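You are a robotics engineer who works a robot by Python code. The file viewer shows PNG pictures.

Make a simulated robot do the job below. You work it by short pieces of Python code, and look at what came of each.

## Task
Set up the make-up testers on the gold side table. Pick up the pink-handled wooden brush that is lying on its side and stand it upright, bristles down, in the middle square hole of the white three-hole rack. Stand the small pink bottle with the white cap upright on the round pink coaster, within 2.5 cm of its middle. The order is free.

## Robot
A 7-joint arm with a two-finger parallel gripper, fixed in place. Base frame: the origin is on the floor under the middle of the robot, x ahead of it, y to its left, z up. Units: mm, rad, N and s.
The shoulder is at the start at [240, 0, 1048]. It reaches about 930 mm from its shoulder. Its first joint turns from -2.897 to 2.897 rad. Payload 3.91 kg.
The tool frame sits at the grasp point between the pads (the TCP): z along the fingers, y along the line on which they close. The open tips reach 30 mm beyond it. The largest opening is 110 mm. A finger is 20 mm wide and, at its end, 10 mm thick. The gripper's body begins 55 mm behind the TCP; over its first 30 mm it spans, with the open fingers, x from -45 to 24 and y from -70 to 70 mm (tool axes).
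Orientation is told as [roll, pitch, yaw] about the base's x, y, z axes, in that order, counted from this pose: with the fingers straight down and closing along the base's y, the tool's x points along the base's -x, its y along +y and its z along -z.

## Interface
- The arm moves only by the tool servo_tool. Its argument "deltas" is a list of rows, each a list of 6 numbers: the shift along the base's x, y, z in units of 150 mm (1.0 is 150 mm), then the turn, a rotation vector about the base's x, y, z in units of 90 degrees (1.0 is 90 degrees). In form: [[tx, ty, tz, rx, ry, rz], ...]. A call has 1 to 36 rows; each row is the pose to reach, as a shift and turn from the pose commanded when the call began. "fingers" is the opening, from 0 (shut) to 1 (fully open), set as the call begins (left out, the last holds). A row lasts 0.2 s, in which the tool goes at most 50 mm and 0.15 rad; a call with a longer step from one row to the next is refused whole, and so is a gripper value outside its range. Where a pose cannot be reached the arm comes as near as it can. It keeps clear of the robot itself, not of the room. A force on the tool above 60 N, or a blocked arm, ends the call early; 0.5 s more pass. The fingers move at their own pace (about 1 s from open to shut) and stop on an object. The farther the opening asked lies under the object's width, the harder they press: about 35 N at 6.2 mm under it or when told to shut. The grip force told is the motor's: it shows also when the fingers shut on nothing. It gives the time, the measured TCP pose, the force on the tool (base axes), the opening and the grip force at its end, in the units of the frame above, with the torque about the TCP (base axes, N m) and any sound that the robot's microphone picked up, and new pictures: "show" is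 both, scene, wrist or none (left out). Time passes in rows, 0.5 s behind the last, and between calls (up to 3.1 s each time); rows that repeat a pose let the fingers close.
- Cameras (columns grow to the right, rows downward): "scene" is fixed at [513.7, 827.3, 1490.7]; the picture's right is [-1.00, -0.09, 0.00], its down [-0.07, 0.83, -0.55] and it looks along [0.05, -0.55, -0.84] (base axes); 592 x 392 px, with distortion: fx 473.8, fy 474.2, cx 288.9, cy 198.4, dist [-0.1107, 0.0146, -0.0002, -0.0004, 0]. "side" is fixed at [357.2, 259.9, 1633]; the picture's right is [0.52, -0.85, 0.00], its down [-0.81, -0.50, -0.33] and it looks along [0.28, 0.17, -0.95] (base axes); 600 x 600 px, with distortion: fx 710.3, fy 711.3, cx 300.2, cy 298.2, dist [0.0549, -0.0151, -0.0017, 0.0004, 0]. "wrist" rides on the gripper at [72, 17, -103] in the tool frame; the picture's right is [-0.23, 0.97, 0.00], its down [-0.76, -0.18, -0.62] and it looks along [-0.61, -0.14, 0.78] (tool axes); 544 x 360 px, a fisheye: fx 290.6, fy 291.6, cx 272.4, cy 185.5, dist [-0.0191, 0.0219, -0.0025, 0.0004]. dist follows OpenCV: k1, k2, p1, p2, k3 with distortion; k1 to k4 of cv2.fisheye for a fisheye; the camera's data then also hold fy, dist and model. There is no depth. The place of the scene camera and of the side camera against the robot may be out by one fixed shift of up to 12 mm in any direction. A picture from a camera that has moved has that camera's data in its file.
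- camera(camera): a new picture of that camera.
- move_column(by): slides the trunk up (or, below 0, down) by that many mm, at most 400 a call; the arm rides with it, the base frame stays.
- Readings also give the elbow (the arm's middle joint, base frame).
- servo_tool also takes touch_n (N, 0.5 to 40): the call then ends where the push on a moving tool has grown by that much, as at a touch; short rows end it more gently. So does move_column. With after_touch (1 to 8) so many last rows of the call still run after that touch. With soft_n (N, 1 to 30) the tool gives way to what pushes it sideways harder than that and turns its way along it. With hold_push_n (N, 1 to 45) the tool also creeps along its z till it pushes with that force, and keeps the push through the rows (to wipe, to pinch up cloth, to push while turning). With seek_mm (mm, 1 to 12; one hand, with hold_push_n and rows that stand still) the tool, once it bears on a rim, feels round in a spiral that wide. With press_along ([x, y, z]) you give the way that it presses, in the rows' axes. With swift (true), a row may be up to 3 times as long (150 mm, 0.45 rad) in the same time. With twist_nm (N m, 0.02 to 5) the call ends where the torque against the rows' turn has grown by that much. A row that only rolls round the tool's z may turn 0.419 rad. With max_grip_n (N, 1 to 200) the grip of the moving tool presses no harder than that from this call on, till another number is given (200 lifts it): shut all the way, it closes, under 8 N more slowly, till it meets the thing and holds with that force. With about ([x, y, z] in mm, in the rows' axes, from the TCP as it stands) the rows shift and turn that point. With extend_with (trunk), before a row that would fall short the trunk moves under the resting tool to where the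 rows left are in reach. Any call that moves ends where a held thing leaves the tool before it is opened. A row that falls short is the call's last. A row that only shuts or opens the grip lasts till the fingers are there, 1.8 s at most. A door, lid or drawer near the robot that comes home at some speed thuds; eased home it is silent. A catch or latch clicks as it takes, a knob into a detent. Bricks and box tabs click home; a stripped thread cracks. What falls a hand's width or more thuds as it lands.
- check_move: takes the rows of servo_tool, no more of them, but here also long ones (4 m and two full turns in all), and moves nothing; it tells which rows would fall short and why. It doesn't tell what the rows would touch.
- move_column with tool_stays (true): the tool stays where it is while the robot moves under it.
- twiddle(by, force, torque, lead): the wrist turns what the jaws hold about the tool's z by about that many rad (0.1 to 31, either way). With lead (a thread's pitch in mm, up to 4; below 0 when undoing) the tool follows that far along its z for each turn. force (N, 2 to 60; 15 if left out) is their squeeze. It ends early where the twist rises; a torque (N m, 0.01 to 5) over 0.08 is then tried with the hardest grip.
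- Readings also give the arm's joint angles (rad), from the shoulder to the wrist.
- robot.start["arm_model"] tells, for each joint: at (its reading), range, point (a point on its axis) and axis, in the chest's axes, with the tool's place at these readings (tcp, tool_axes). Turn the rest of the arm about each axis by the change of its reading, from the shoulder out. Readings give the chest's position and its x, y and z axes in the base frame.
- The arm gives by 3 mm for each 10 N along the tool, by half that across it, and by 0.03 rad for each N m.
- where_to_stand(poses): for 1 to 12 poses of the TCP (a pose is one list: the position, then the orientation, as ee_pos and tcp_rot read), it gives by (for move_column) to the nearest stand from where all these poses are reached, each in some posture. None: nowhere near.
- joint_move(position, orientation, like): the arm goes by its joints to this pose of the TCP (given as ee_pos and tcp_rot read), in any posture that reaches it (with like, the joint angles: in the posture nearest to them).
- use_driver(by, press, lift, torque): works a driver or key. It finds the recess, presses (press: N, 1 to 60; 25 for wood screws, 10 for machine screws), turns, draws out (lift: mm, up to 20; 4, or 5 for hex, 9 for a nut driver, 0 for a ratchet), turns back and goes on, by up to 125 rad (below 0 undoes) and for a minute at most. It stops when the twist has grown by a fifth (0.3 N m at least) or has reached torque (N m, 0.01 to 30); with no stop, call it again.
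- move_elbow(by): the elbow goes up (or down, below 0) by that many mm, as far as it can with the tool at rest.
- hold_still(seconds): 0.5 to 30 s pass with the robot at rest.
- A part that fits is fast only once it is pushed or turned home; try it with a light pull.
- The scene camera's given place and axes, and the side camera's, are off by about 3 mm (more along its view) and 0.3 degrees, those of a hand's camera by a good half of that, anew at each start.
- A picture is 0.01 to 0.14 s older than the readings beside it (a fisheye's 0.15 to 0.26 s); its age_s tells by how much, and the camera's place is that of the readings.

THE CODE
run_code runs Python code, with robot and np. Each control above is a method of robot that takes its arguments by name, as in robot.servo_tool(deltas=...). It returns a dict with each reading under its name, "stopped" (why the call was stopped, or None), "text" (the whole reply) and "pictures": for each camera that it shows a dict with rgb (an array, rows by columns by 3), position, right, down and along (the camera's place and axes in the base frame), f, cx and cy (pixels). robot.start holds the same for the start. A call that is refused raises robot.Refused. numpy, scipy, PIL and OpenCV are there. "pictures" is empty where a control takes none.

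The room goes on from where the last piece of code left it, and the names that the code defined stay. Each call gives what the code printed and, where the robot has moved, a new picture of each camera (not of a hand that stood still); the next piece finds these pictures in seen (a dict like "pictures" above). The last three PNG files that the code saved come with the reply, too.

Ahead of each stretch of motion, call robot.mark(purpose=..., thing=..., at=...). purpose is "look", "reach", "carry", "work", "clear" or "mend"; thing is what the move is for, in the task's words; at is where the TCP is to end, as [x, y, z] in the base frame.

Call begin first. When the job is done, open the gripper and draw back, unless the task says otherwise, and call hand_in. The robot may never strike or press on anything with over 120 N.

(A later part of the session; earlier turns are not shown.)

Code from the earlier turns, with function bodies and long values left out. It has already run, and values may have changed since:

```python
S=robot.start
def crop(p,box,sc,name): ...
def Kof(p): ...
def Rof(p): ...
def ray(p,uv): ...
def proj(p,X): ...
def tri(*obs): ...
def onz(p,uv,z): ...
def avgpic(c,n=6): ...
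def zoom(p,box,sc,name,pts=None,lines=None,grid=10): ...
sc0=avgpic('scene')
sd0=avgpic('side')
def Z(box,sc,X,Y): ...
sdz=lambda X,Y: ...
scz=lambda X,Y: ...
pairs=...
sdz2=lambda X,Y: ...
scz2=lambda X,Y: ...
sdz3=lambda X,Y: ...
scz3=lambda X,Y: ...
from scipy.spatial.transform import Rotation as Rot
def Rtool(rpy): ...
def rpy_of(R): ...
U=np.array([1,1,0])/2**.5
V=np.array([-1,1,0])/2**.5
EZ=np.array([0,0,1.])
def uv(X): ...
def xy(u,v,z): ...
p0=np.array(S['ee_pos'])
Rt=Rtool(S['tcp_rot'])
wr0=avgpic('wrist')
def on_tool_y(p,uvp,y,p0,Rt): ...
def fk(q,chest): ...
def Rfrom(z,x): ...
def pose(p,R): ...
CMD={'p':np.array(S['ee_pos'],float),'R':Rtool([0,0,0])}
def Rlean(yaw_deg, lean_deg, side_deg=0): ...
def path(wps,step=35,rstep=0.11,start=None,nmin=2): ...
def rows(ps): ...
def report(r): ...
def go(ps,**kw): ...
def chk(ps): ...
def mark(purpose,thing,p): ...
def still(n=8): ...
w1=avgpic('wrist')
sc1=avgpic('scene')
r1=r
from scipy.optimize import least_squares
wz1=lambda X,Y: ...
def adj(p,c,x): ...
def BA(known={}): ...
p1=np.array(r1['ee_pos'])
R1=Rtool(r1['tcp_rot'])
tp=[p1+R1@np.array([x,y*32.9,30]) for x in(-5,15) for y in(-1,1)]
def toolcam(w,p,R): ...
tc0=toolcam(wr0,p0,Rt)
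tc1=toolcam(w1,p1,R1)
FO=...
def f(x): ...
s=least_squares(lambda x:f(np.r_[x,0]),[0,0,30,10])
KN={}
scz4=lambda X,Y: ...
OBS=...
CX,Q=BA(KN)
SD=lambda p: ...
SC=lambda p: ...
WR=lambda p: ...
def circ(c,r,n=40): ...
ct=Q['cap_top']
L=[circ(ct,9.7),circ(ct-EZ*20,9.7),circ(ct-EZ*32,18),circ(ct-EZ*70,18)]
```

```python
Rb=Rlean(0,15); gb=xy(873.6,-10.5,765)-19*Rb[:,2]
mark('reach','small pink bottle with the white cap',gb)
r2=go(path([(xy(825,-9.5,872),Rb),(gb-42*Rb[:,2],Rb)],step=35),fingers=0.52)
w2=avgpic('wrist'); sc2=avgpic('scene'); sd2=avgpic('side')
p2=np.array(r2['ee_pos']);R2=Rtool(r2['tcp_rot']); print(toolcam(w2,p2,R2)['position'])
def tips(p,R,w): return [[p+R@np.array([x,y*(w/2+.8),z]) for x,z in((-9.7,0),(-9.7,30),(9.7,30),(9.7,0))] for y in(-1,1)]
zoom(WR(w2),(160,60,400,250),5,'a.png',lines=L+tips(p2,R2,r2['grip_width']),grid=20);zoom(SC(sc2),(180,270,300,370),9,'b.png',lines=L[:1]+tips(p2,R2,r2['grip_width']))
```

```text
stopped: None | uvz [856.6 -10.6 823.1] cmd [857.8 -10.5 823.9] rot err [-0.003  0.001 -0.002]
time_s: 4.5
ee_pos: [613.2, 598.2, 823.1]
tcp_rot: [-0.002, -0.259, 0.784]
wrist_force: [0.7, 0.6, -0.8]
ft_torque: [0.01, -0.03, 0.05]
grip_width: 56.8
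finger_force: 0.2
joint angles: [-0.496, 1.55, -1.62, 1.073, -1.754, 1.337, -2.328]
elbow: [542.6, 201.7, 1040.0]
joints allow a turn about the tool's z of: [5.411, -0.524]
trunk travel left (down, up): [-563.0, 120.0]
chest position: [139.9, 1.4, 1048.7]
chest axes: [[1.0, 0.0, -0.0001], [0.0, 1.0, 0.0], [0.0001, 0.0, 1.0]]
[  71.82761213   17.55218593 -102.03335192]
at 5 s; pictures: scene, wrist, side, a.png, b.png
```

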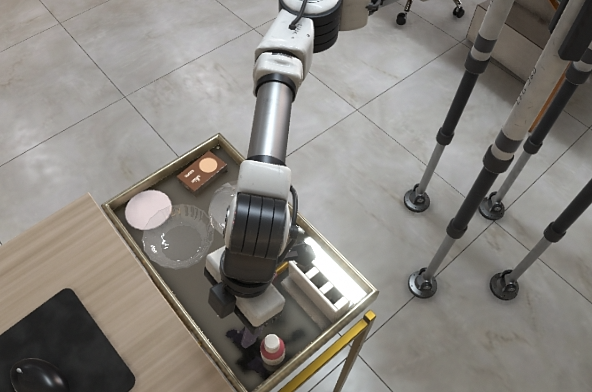

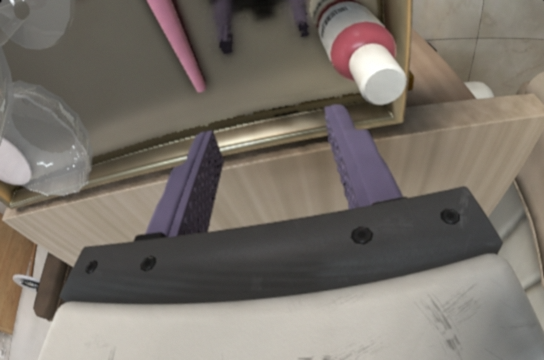

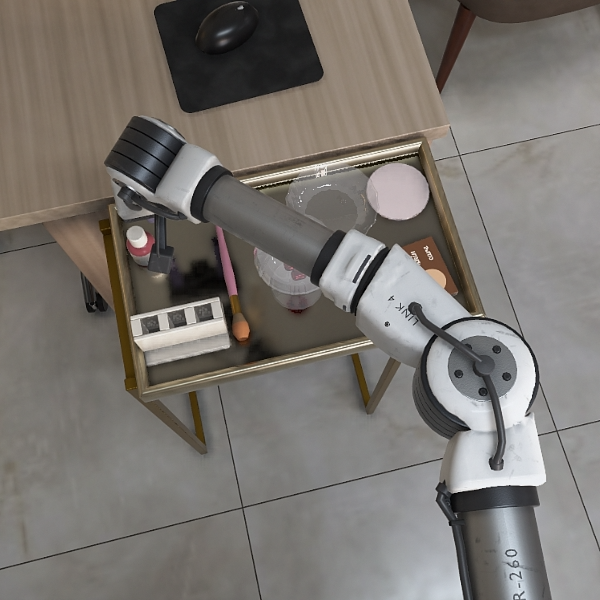

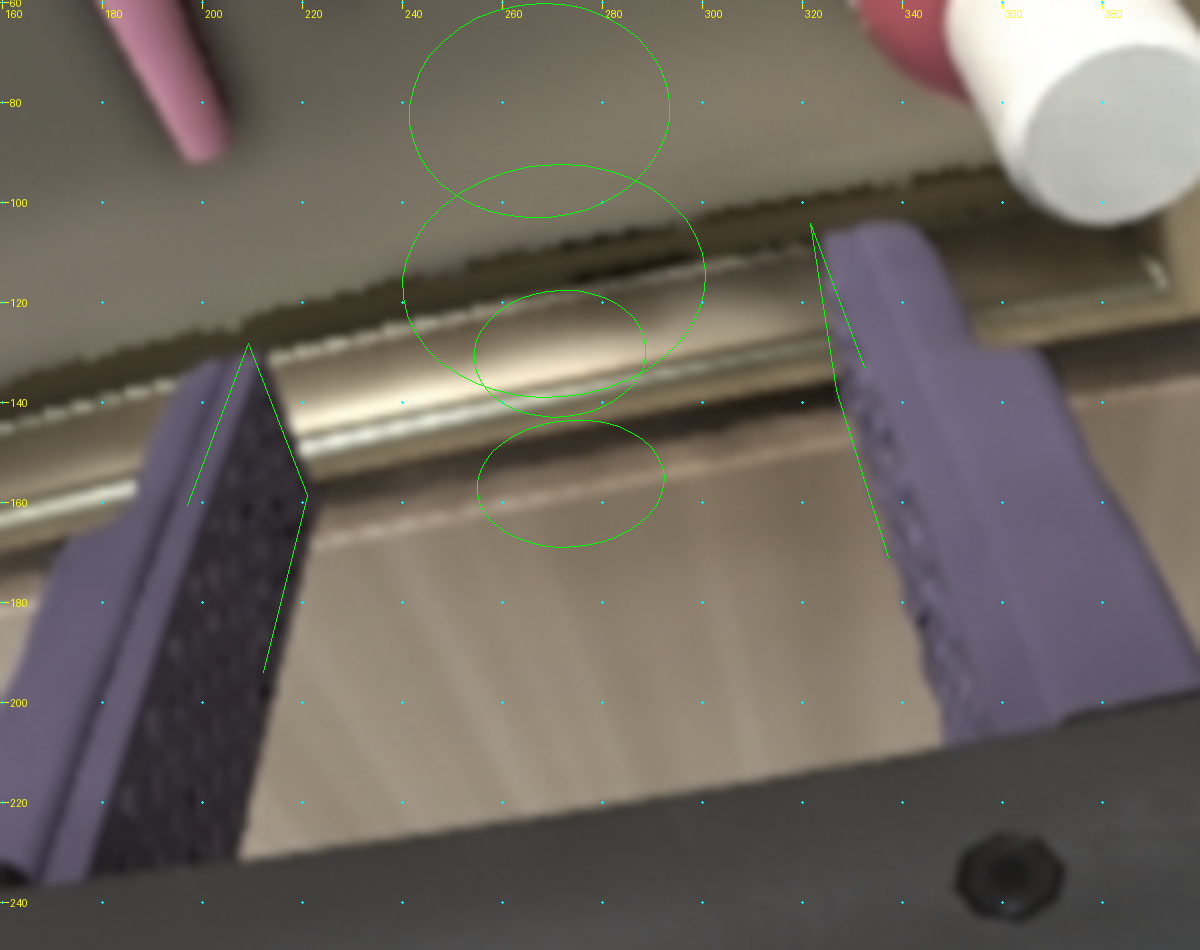

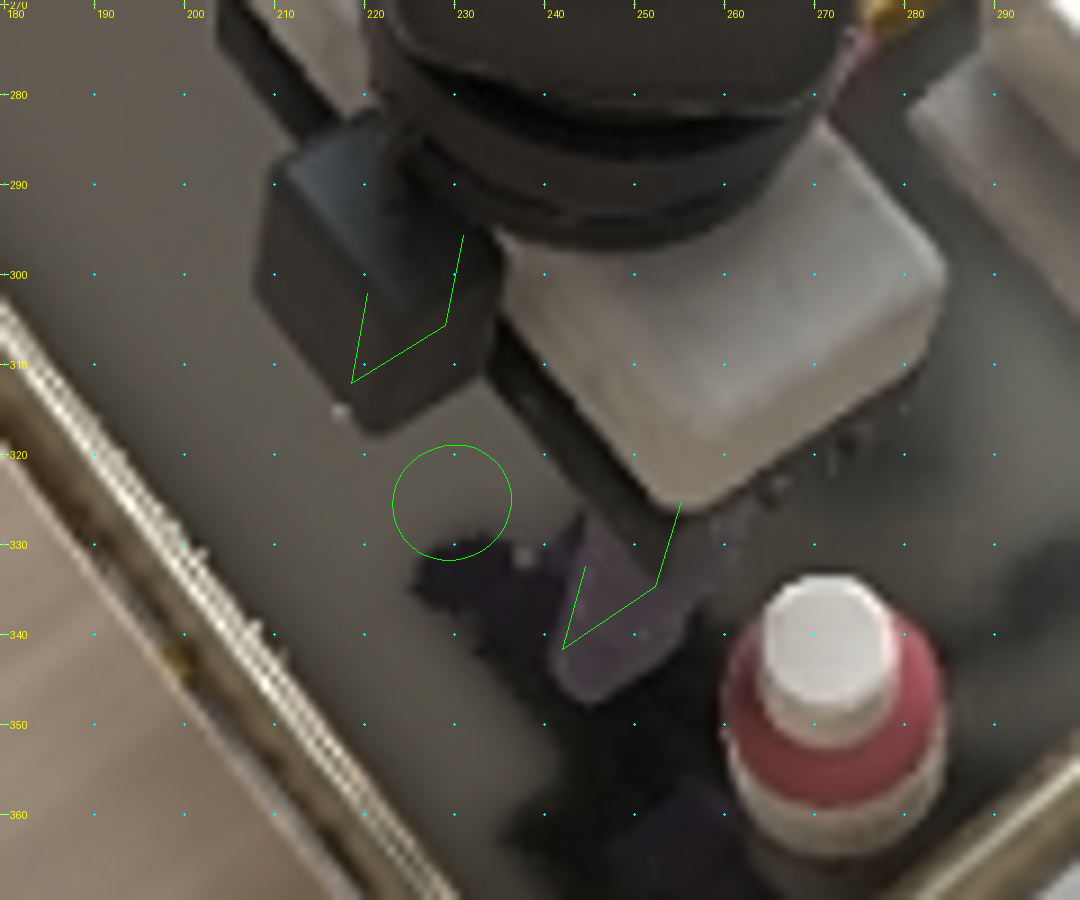

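```python
w2b=avgpic('wrist'); sc2b=avgpic('scene'); sd2b=avgpic('side')
zoom(sd2b,(100,180,260,380),6,'a.png')
zoom(WR(w2b),(0,0,544,260),2,'b.png',pts=[Q[k] for k in ['handle_end','coaster','bowl_bot']],lines=[circ(Q['coaster'],44),circ(Q['bowl_rim'],63),circ(Q['dish_rim'],51)],grid=50)
zoom(w2b,(290,0,430,130),8,'c.png')
print(uv(tri((SC(sc2),Z((180,270),9,828,640)),(WR(w2),(384,86)),(SD(sd2),(134.5,233)))[0]))
```

```text
[840.79139012  46.68006278 803.380681  ]
at 5 s; pictures: a.png, b.png, c.png
```

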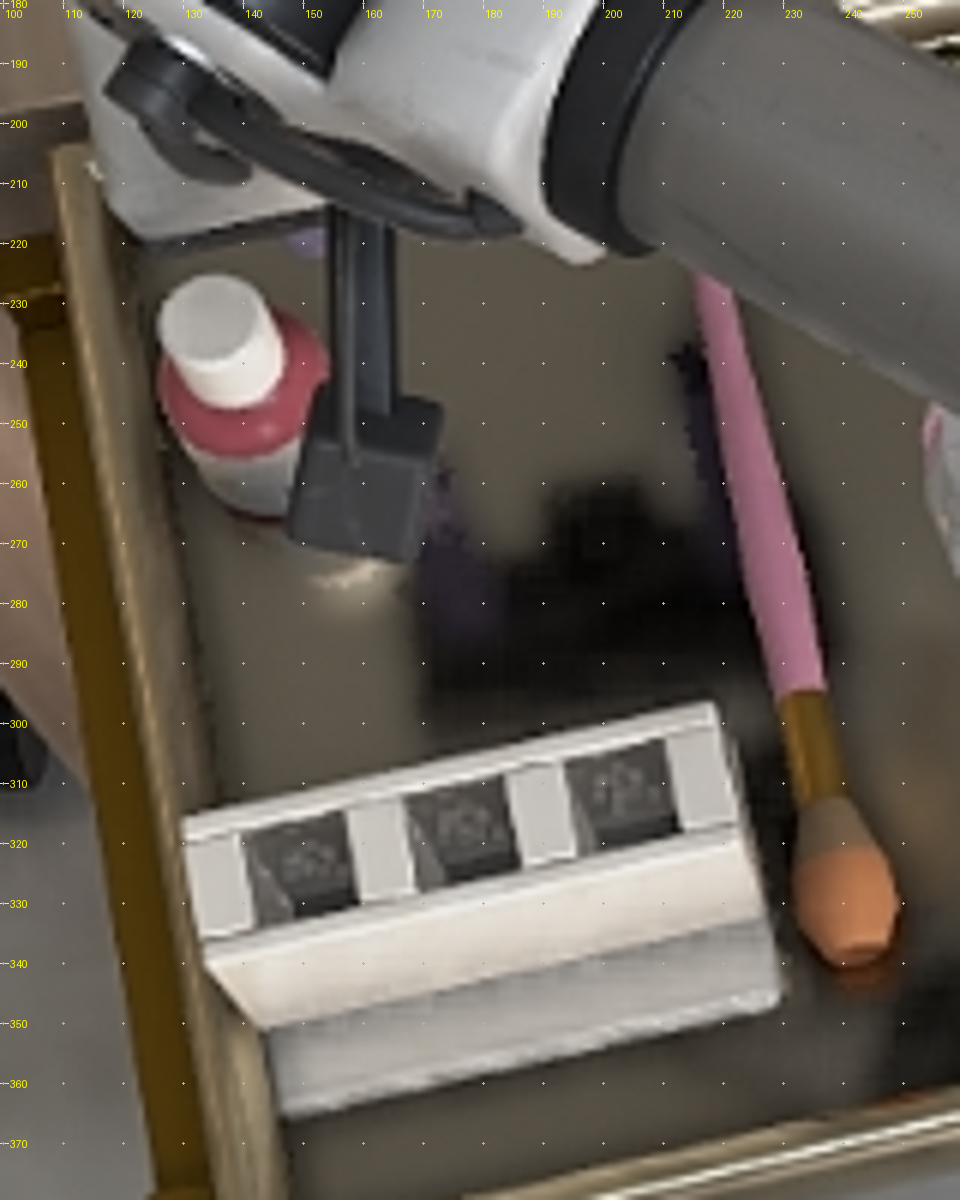

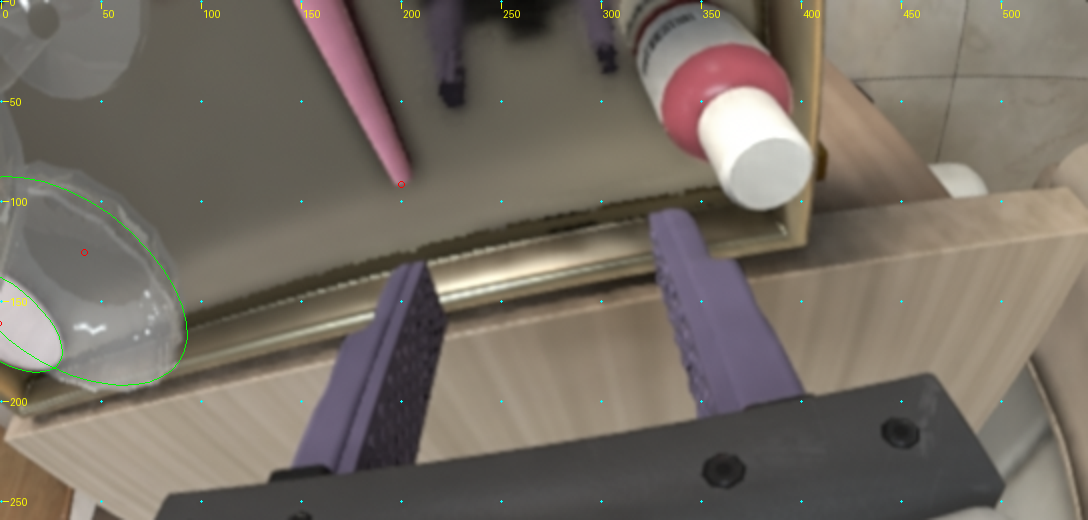

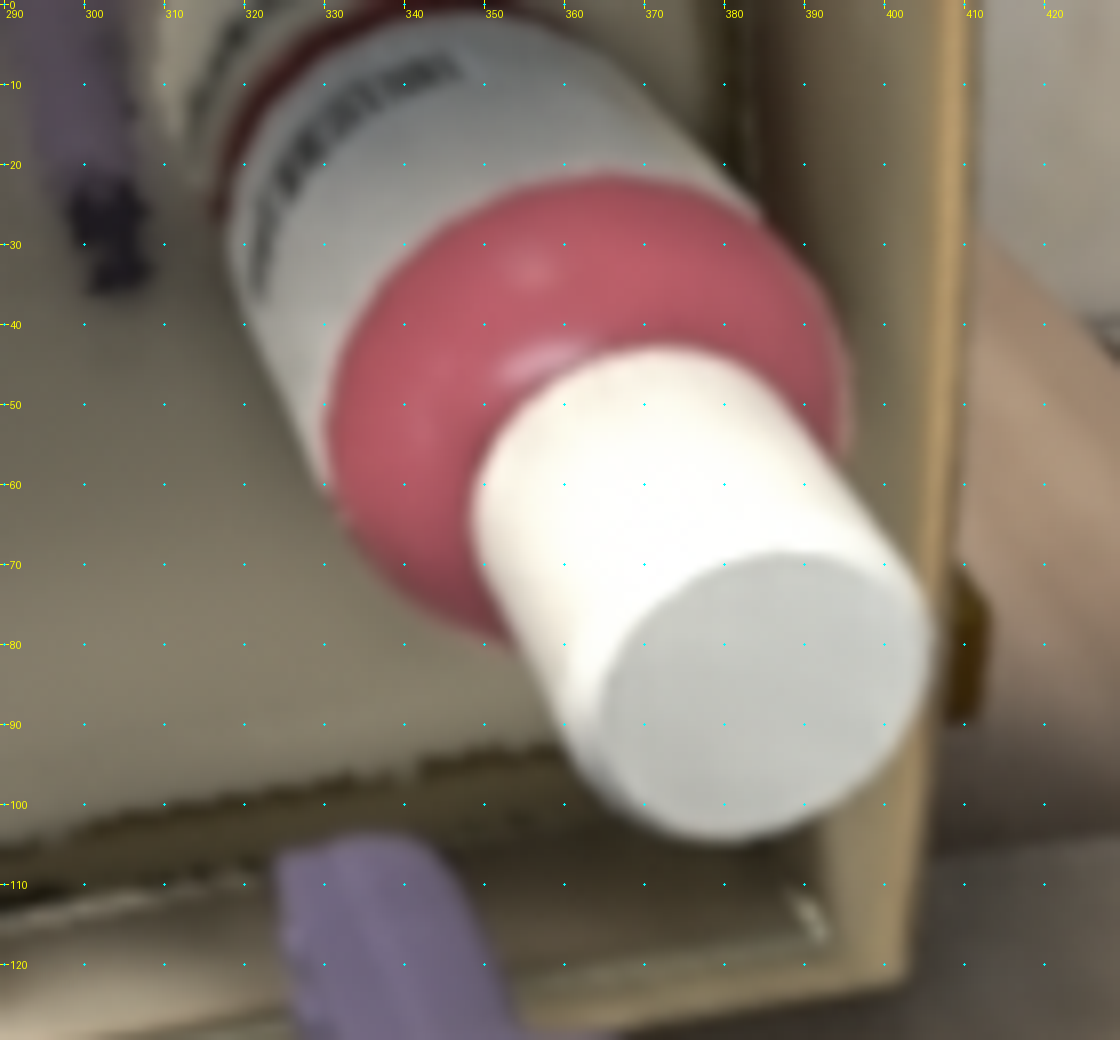

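```python
OBS+=[('cap2','scene',sc2,Z((180,270),9,828,640),.4),('cap2','wrist',w2,Z((290,0),8,762,692),.7),('cap2','side',sd2,Z((100,180),6,212,319),.5),('handle_end','wrist',w2,(200.3,90.5),1.0)]
for (a,b),u in [((1,-1),(211.8,129.6)),((-1,-1),(222.5,160)),((1,1),(323.6,106.3))]:
    n=f'f2_{a}_{b}'; KN[n]=(p2+R2@np.array([a*9.7,b*(57/2+.8),30]),1.0); OBS.append((n,'wrist',w2,u,.7))
CX,Q=BA(KN)
def vz_line(obs):
    A=[];b=[]
    for p,u in obs:
        o,d=ray(p,u);o=uv(o);d=uv(d);n=np.array([d[2],-d[1]]);n/=np.linalg.norm(n);A.append(n);b.append(n@o[1:])
    s=np.linalg.lstsq(np.array(A),np.array(b),rcond=None)[0]; return s.round(1),(np.array(A)@s-b).round(1)
print('far-left outer top corner',[ (uv(X),e) for X,e in [tri((SD(sd0),(108,204.5)),(WR(w2),(403,121.5)))]])
LL=[[xy(u,v,z) for u in np.linspace(645,920,12)] for v,z in [(73,733),(75,752),(84,752)]]
zoom(SC(sc2),(230,270,390,392),7,'a.png',lines=LL); zoom(WR(w2),(340,0,430,140),7,'b.png',lines=LL); zoom(SD(sd0),(90,190,170,320),8,'c.png',lines=LL)
```

```text
cost 16.66862615508103 85 cam [ 2.9 -3.9 -8.5 -1.1  0.9  1.1  3.4  1.8  2.3 -1.4 -0.8  2.7  0.8  0.3
 -2.4  0.7  2.5  1.6  0.9 -1.7  2.2]
bowl_bot [ 843.5 -211.3  732.2] [2.8 1.8 5.2]
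bowl_rim [ 844.8 -211.6  758.3] [2.7 1.8 4.9]
box_disc [ 711.3 -314.   746.9] [1.6 1.2 1.9]
cap2 [840.3  46.4 803.8] [0.5 0.8 1.1]
cap_top [872.9 -10.5 803.2] [0.9 0.8 1.2]
coaster [ 852.9 -308.2  737.3] [2.  1.  2.2]
dish_rim [ 752.  -141.1  840.1] [1.9 1.6 4. ]
f1_-1_-1 [705.2 -44.3 870.7] [0.3 0.3 0.4]
f1_-1_1 [705.7  23.3 870.9] [0.3 0.3 0.4]
f1_1_-1 [686.3 -44.3 866.6] [0.3 0.3 0.4]
f1_1_1 [686.4  23.6 866.6] [0.3 0.3 0.4]
f2_-1_-1 [874.2 -39.5 797. ] [0.8 0.5 0.7]
f2_1_-1 [855.6 -39.1 791.9] [0.7 0.5 0.8]
f2_1_1 [855.6  19.1 792.2] [0.5 0.6 0.8]
ferrule_start [752.6 -55.4 743.2] [0.8 0.7 1.9]
h1_a [731.7 -27.4 793.8] [0.6 0.5 1.1]
h1_b [711.7 -27.3 793. ] [0.6 0.5 1.1]
h1_c [711.1  -5.9 792.5] [0.6 0.5 1.1]
h1_d [731.5  -6.4 793.1] [0.6 0.5 1.1]
h2_a [731.9   5.6 792.9] [0.6 0.5 1.1]
h2_b [711.3   5.9 792.8] [0.5 0.5 1.1]
h2_c [711.   27.2 792.6] [0.5 0.5 1.1]
h2_d [731.9  26.9 793. ] [0.5 0.6 1.1]
h3_a [731.8  38.8 793. ] [0.5 0.6 1.1]
h3_b [711.5  39.  792.6] [0.5 0.6 1.1]
h3_c [711.1  60.4 792.9] [0.5 0.6 1.1]
h3_d [731.6  60.  793.6] [0.5 0.6 1.1]
handle_end [862.7 -55.5 739.6] [1.  0.7 1.5]
knob [ 754.  -141.   888.7] [1.9 1.5 3.6]
top_far_l [737.3  71.5 793.7] [0.5 0.7 1.1]
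top_far_r [737.1 -38.8 794.5] [0.6 0.5 1.1]
tray_c_far_r [ 914.2 -361.7  750.6] [3.9 2.  5.4]
tray_c_near_r [ 649.9 -363.8  747.3] [2.9 2.5 5.7]
tray_near_l [647.4  79.6 750.1] [1.6 1.6 4.6]
far-left outer top corner [(array([913.92681255,  82.36672937, 753.59249682]), [0.4, 0.4])]
at 5 s; pictures: a.png, b.png, c.png
```

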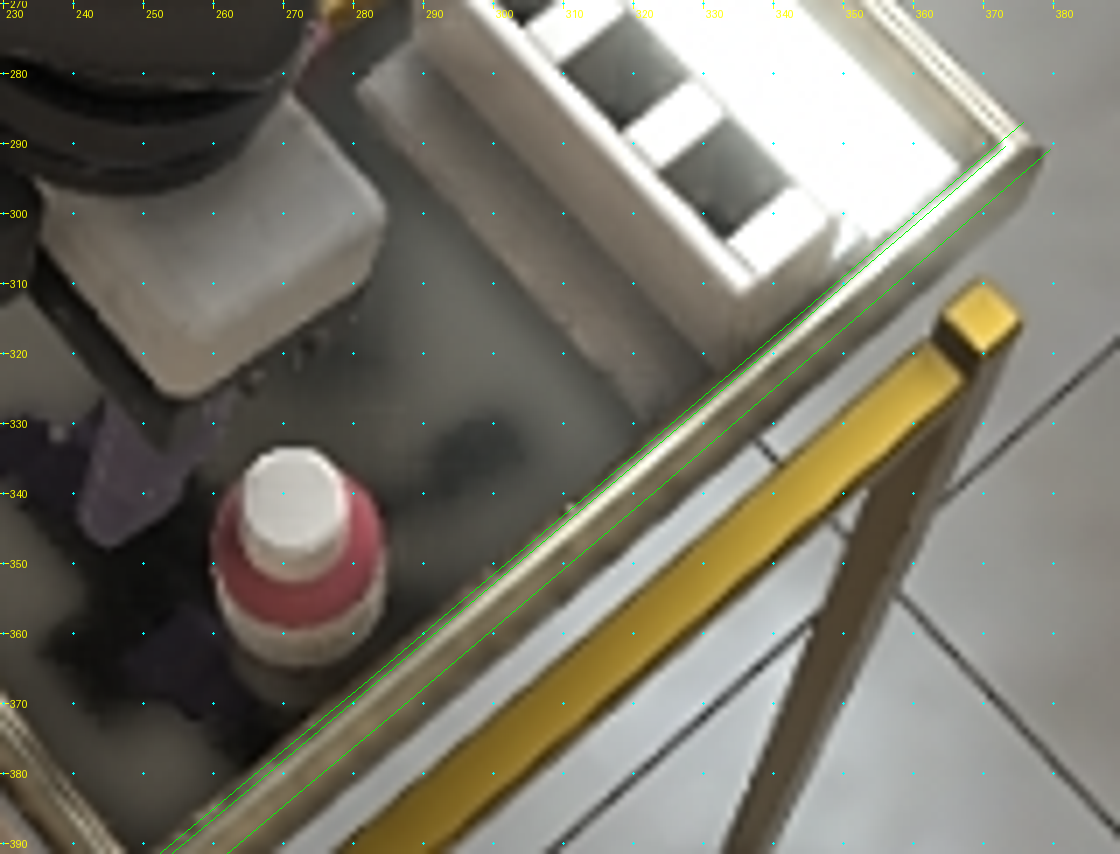

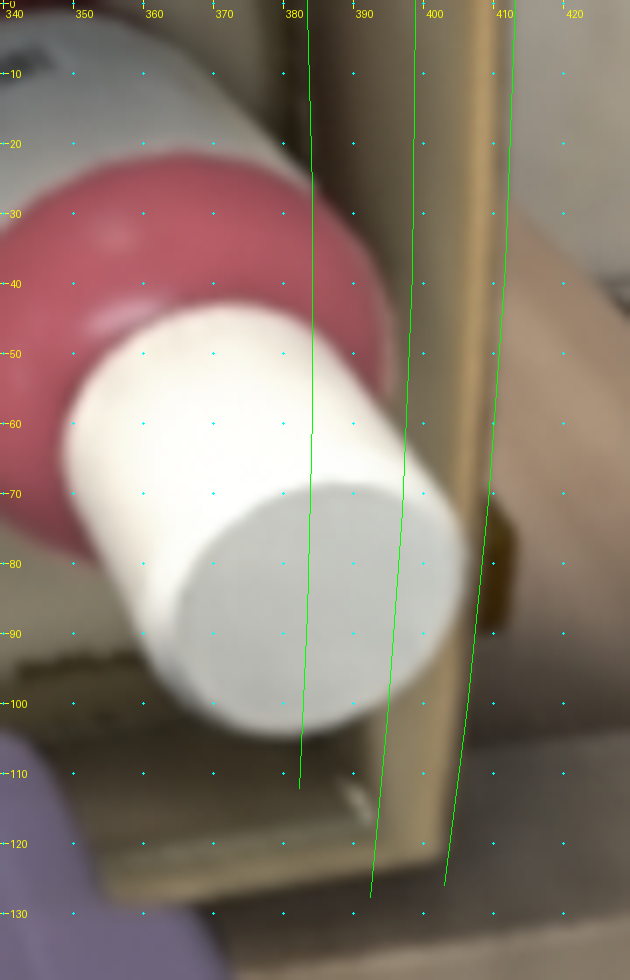

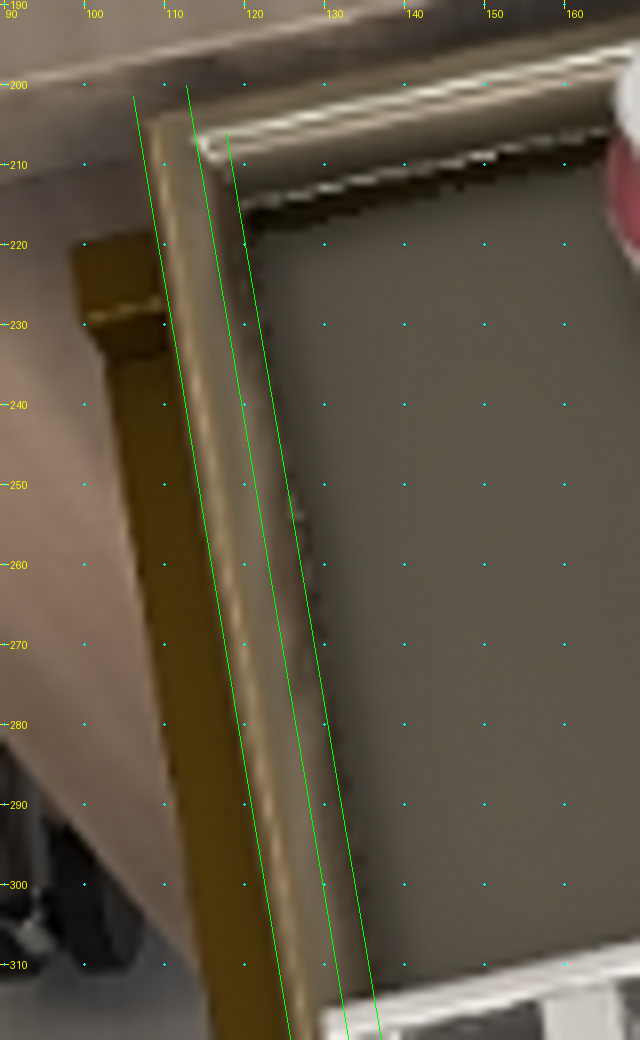

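```python
gb=xy(840.3,46.4,768)-24.3*Rb[:,2]
mark('reach','small pink bottle with the white cap',gb)
r3=go(path([(xy(853,-8,847),Rb),(xy(824,44,849),Rb),(gb-36*Rb[:,2],Rb)],step=22))
w3=avgpic('wrist'); sc3=avgpic('scene'); sd3=avgpic('side')
p3=np.array(r3['ee_pos']);R3=Rtool(r3['tcp_rot']); print(toolcam(w3,p3,R3)['position'])
def botl(ct): return [circ(ct,10.5),circ(ct-EZ*20,10.5),circ(ct-EZ*32,18.5),circ(ct-EZ*70,18.5)]
zoom(WR(w3),(160,30,400,230),5,'a.png',lines=botl(Q['cap2'])+tips(p3,R3,r3['grip_width']),grid=20)
```

```text
stopped: None | uvz [822.9  45.9 822.2] cmd [824.7  46.4 826.2] rot err [-0.001  0.001 -0.001]
time_s: 6.4
ee_pos: [549.4, 614.3, 822.2]
tcp_rot: [0.0, -0.261, 0.784]
wrist_force: [-0.4, 0.4, 0.8]
ft_torque: [0.0, 0.01, -0.02]
grip_width: 56.8
finger_force: 0.0
joint angles: [-0.543, 1.548, -1.613, 1.176, -1.791, 1.37, -2.178]
elbow: [528.9, 216.6, 1039.5]
joints allow a turn about the tool's z of: [5.585, -0.698]
trunk travel left (down, up): [-563.0, 120.0]
chest position: [140.2, -1.0, 1049.0]
chest axes: [[1.0, 0.0, 0.0], [0.0, 1.0, 0.0], [0.0, 0.0, 1.0]]
[  72.96176817   18.31933178 -104.25853667]
at 6 s; pictures: scene, wrist, side, a.png
```

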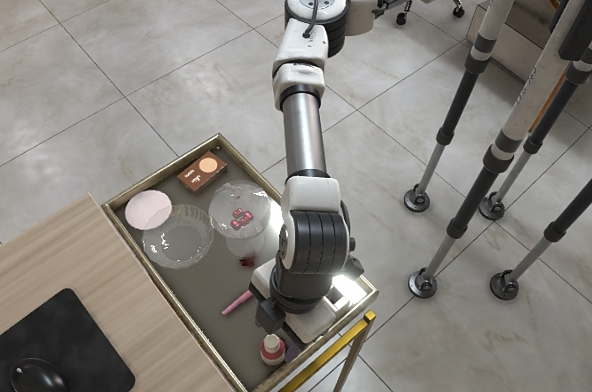

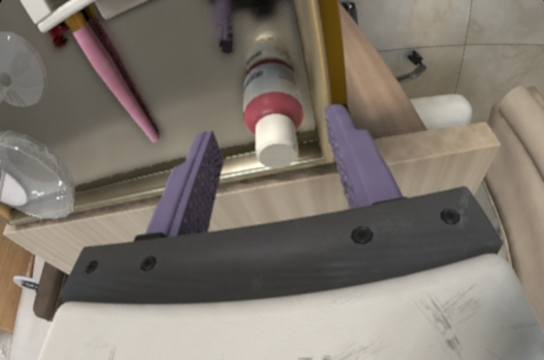

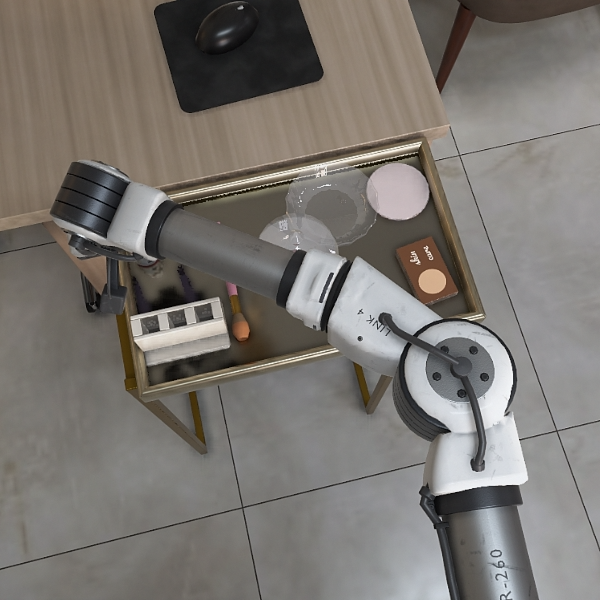

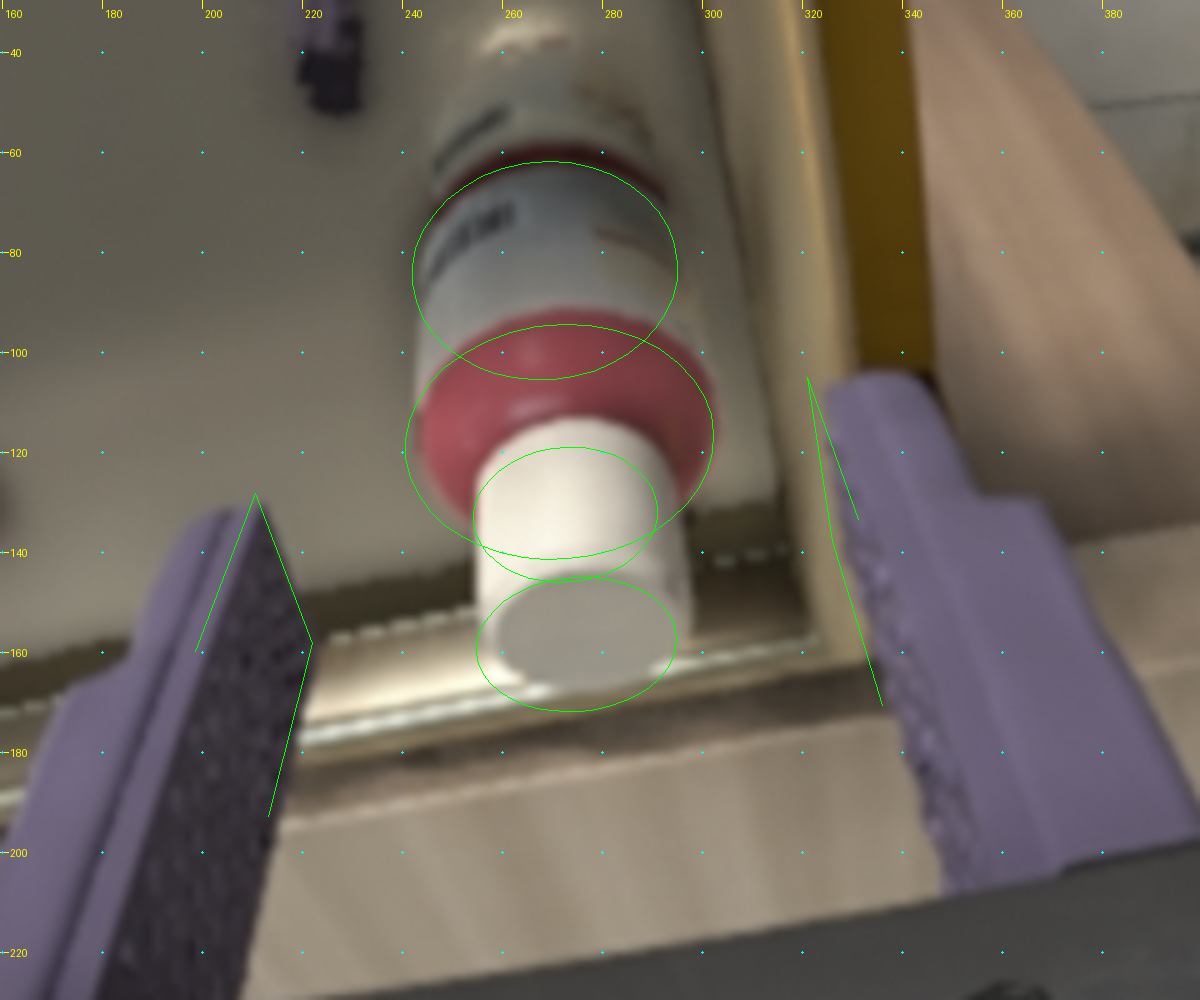

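```python
r=go(path([(gb+EZ*1.0,Rb)],step=15))
if not r['stopped']:
    r4=go([(CMD['p'],CMD['R'])],fingers=0.0,max_grip_n=20)
    w4=avgpic('wrist'); sc4=avgpic('scene')
    p4=np.array(r4['ee_pos']);R4=Rtool(r4['tcp_rot']); print(toolcam(w4,p4,R4)['position'])
    zoom(WR(w4),(160,50,400,250),5,'a.png',lines=botl(Q['cap2'])+tips(p4,R4,r4['grip_width']),grid=20)
```

```text
stopped: None | uvz [832.1  47.  790.9] cmd [834.   46.4 792.5] rot err [-0.001  0.001 -0.001]
time_s: 7.5
ee_pos: [555.2, 621.6, 790.9]
tcp_rot: [0.0, -0.261, 0.784]
wrist_force: [0.0, 0.1, -0.5]
ft_torque: [0.02, -0.01, 0.01]
grip_width: 56.8
finger_force: 0.1
joint angles: [-0.574, 1.504, -1.639, 1.1, -1.808, 1.321, -2.211]
elbow: [524.2, 223.5, 1023.8]
joints allow a turn about the tool's z of: [5.411, -0.698]
trunk travel left (down, up): [-563.0, 120.0]
chest position: [140.2, -1.0, 1049.0]
chest axes: [[1.0, 0.0, 0.0], [0.0, 1.0, 0.0], [0.0, 0.0, 1.0]]
stopped: None | uvz [832.5  46.6 790.9] cmd [834.   46.4 792.5] rot err [-0.001  0.001 -0.001]
time_s: 9.7
ee_pos: [555.7, 621.6, 790.9]
tcp_rot: [0.0, -0.261, 0.784]
wrist_force: [0.1, -0.1, -0.7]
mean force: [-0.12, 0.16, 0.05]
ft_torque: [0.04, -0.03, 0.0]
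grip_width: 34.7
finger_force: 17.8
joint angles: [-0.574, 1.504, -1.639, 1.1, -1.808, 1.321, -2.211]
elbow: [524.2, 223.5, 1023.8]
joints allow a turn about the tool's z of: [5.411, -0.698]
trunk travel left (down, up): [-563.0, 120.0]
chest position: [140.2, -1.0, 1049.0]
chest axes: [[1.0, 0.0, 0.0], [0.0, 1.0, 0.0], [0.0, 0.0, 1.0]]
[  69.55243961   17.47554999 -103.86545767]
at 10 s; pictures: scene, wrist, side, a.png
```

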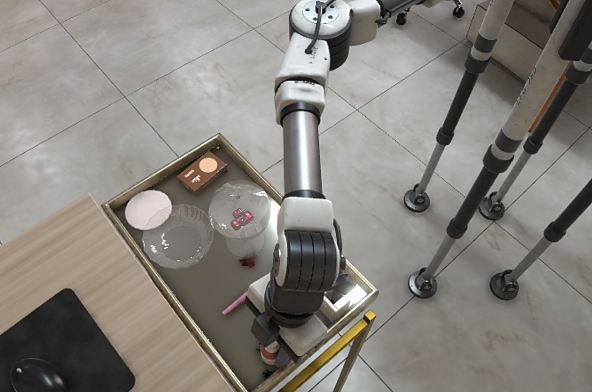

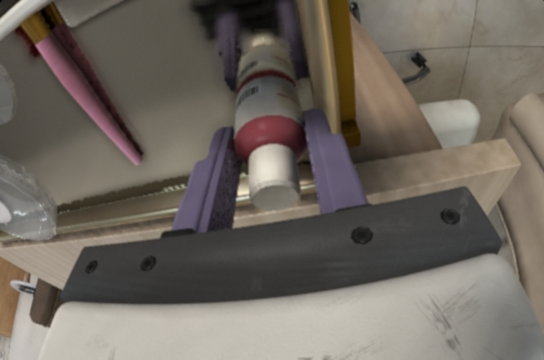

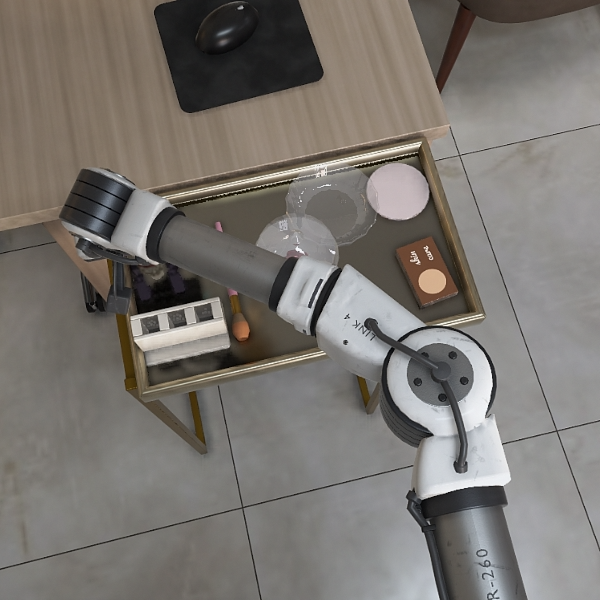

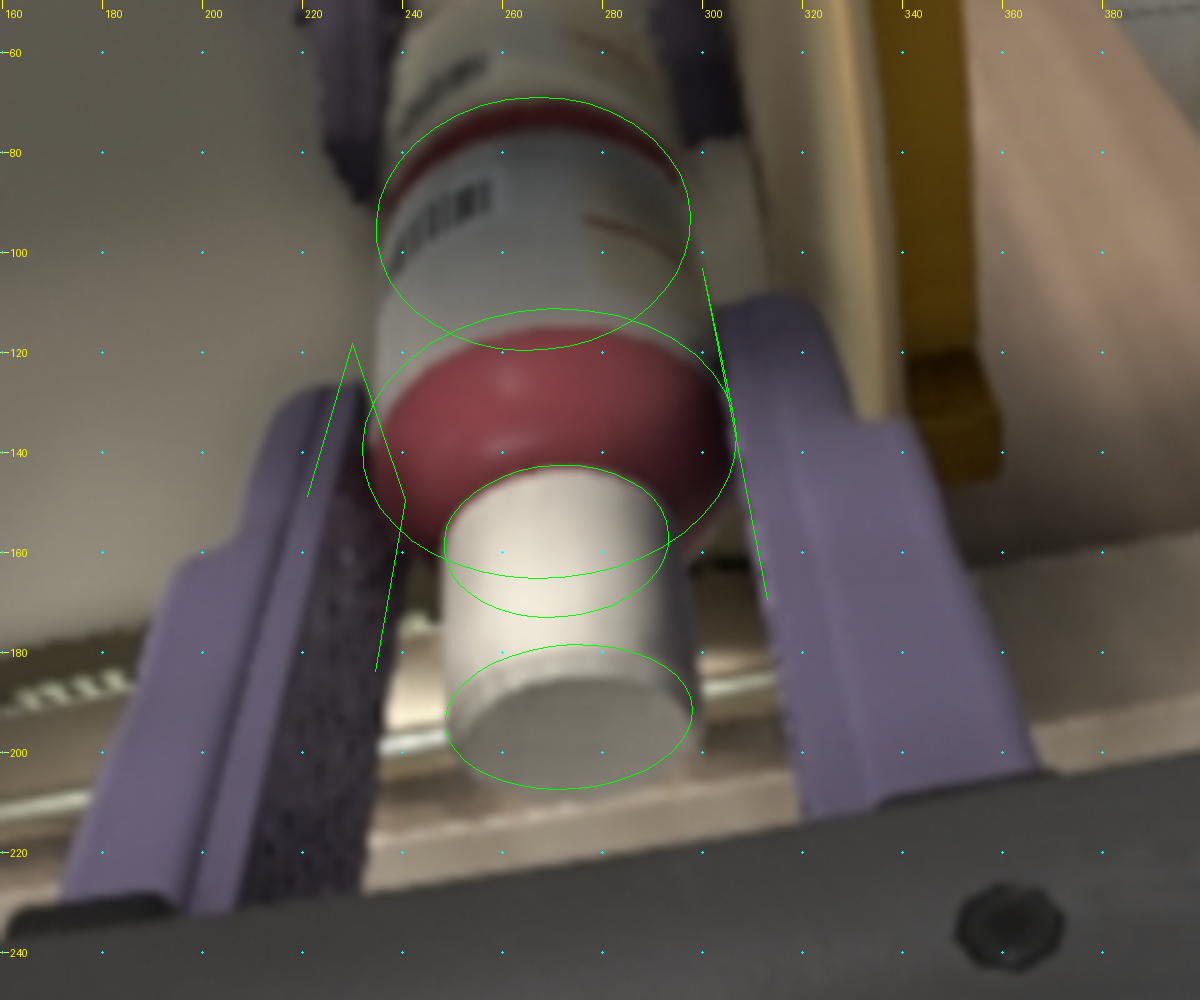

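```python
pl=xy(847.5,-311,796.5)
mark('carry','small pink bottle with the white cap',pl)
ps=path([(xy(838,42,850),Rb),(xy(852,-40,892),Rb),(xy(856,-240,892),Rb),(xy(848,-307,860),Rb),(pl+EZ*14,Rb)],step=35)
chk(ps)
r5=go(ps+[ps[-1]])
w5=avgpic('wrist'); sc5=avgpic('scene'); sd5=avgpic('side')
p5=np.array(r5['ee_pos']);R5=Rtool(r5['tcp_rot']); print(toolcam(w5,p5,R5)['position'])
capnow=Q['cap2']+(p5-p4)
zoom(WR(w5),(140,10,440,240),4,'a.png',lines=botl(capnow)+[circ(Q['coaster'],44),circ(Q['bowl_rim'],63)],grid=20)
zoom(SC(sc5),(100,120,220,250),8,'b.png',lines=botl(capnow)+[circ(Q['coaster'],44)])
```

```text
every row is in reach
stopped: None | uvz [ 846.8 -312.4  809.5] cmd [ 847.5 -311.   810.5] rot err [ 0.     0.003 -0.001]
time_s: 13.3
ee_pos: [819.7, 377.9, 809.5]
tcp_rot: [0.002, -0.26, 0.784]
wrist_force: [-0.2, -0.2, -1.0]
ft_torque: [-0.01, 0.0, 0.02]
grip_width: 34.6
finger_force: 20.9
joint angles: [0.016, 1.518, -1.592, 1.154, -1.705, 1.288, -2.772]
elbow: [600.7, 29.0, 1021.1]
joints allow a turn about the tool's z of: [5.934, -0.175]
trunk travel left (down, up): [-563.0, 120.0]
chest position: [140.5, -0.0, 1043.7]
chest axes: [[1.0, 0.0, -0.0002], [0.0, 1.0, -0.0001], [0.0002, 0.0001, 1.0]]
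[  69.64757568   17.75433445 -104.06867353]
at 13 s; pictures: scene, wrist, side, a.png, b.png
```

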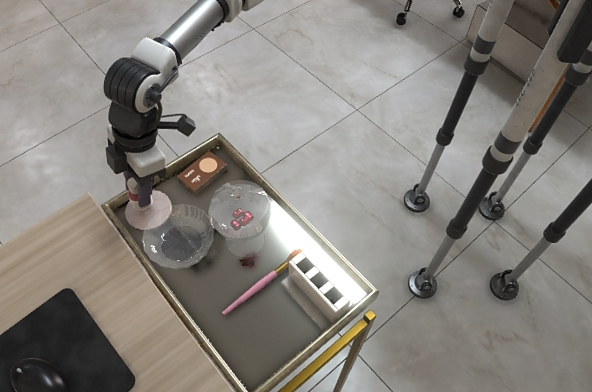

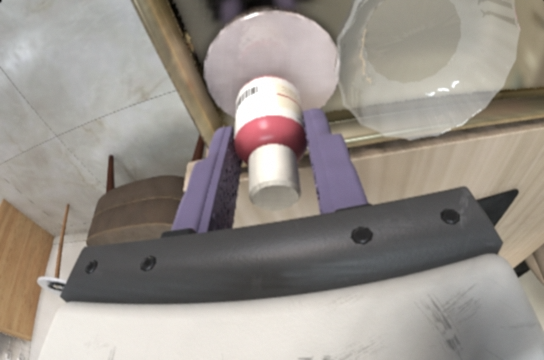

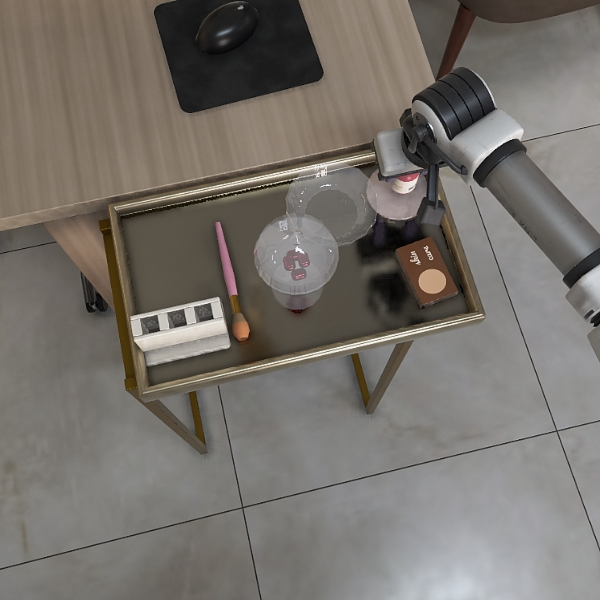

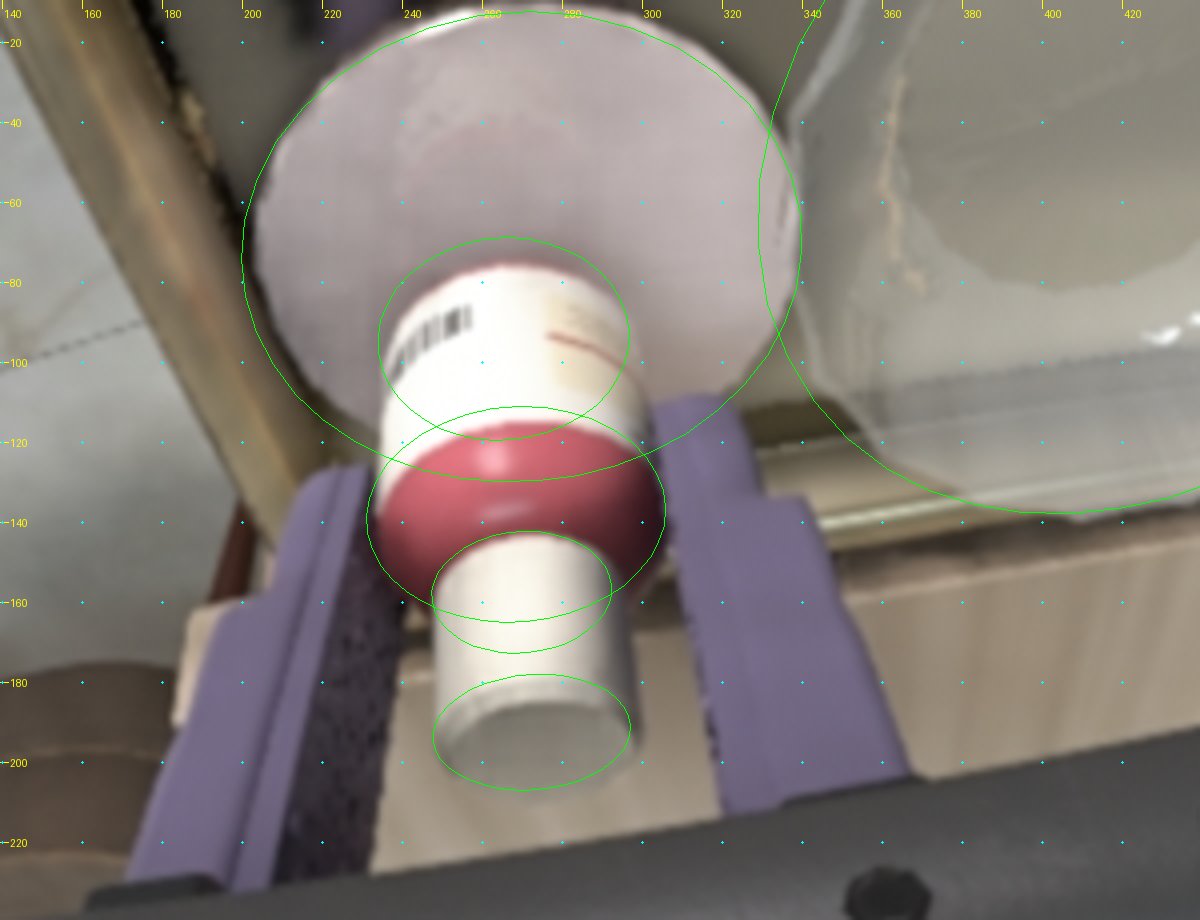

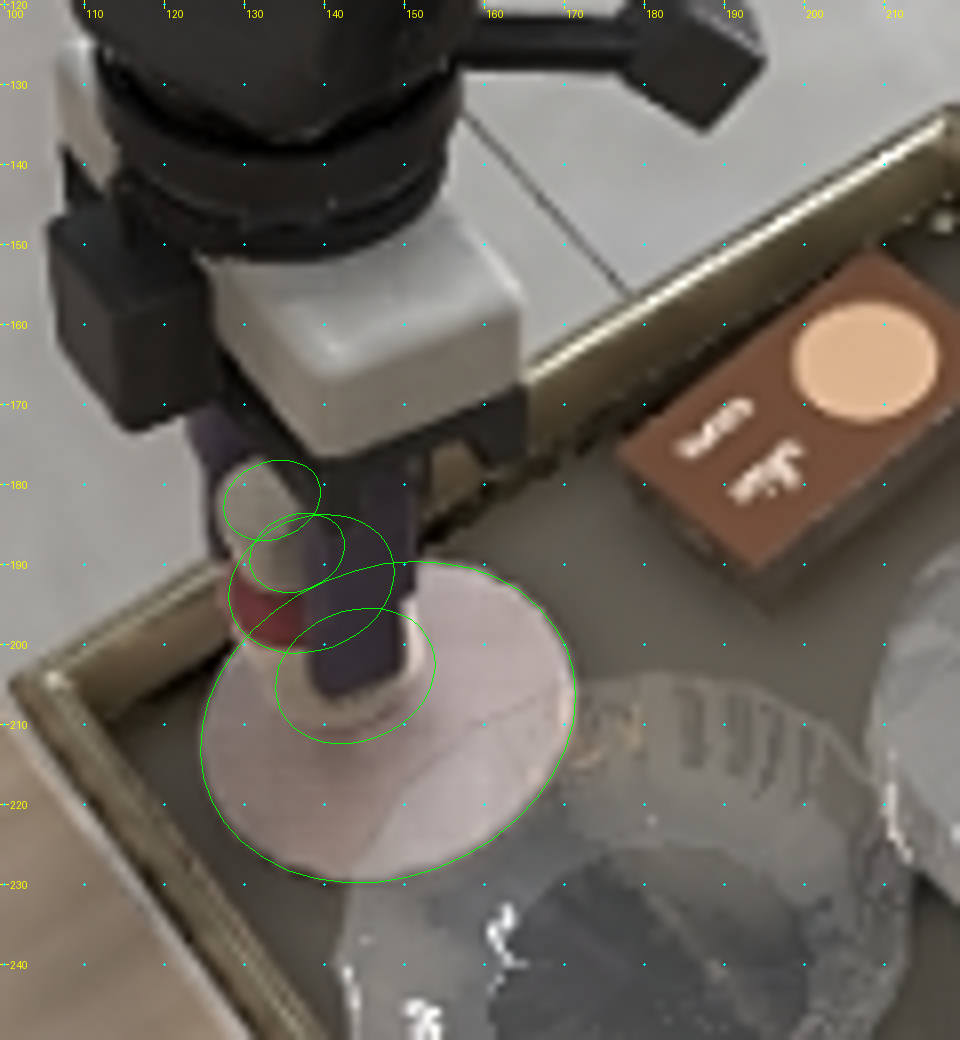

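```python
mark('carry','small pink bottle with the white cap',pl)
c=CMD['p'].copy()
r6=go([(c-EZ*d,Rb) for d in (4,8,10.5,12.5,14,15.5,17,18.5,20,21.5)],touch_n=2.5)
w6=avgpic('wrist',3)
```

```text
stopped: stopped in row 7: the force on the tool changed by as much as was asked; the commanded pose now lies on the row's line, as far along as the tool got | uvz [ 848. -311.  796.] cmd [ 848. -311.  796.] rot err [0. 0. 0.]
time_s: 15.2
ee_pos: [819.5, 379.7, 796.0]
tcp_rot: [0.001, -0.259, 0.784]
wrist_force: [0.6, 0.6, 0.3]
ft_torque: [0.01, 0.01, 0.01]
grip_width: 34.6
finger_force: 19.9
joint angles: [0.012, 1.501, -1.604, 1.148, -1.716, 1.269, -2.77]
elbow: [597.8, 31.9, 1014.5]
joints allow a turn about the tool's z of: [5.934, -0.175]
trunk travel left (down, up): [-559.0, 124.0]
chest position: [140.3, -0.1, 1043.7]
chest axes: [[1.0, 0.0, 0.0], [0.0, 1.0, 0.0], [0.0, 0.0, 1.0]]
stopped in row 7: the force on the tool changed by as much as was asked; the commanded pose now lies on the row's line, as far along as the tool got
at 15 s; pictures: scene, wrist, side
```

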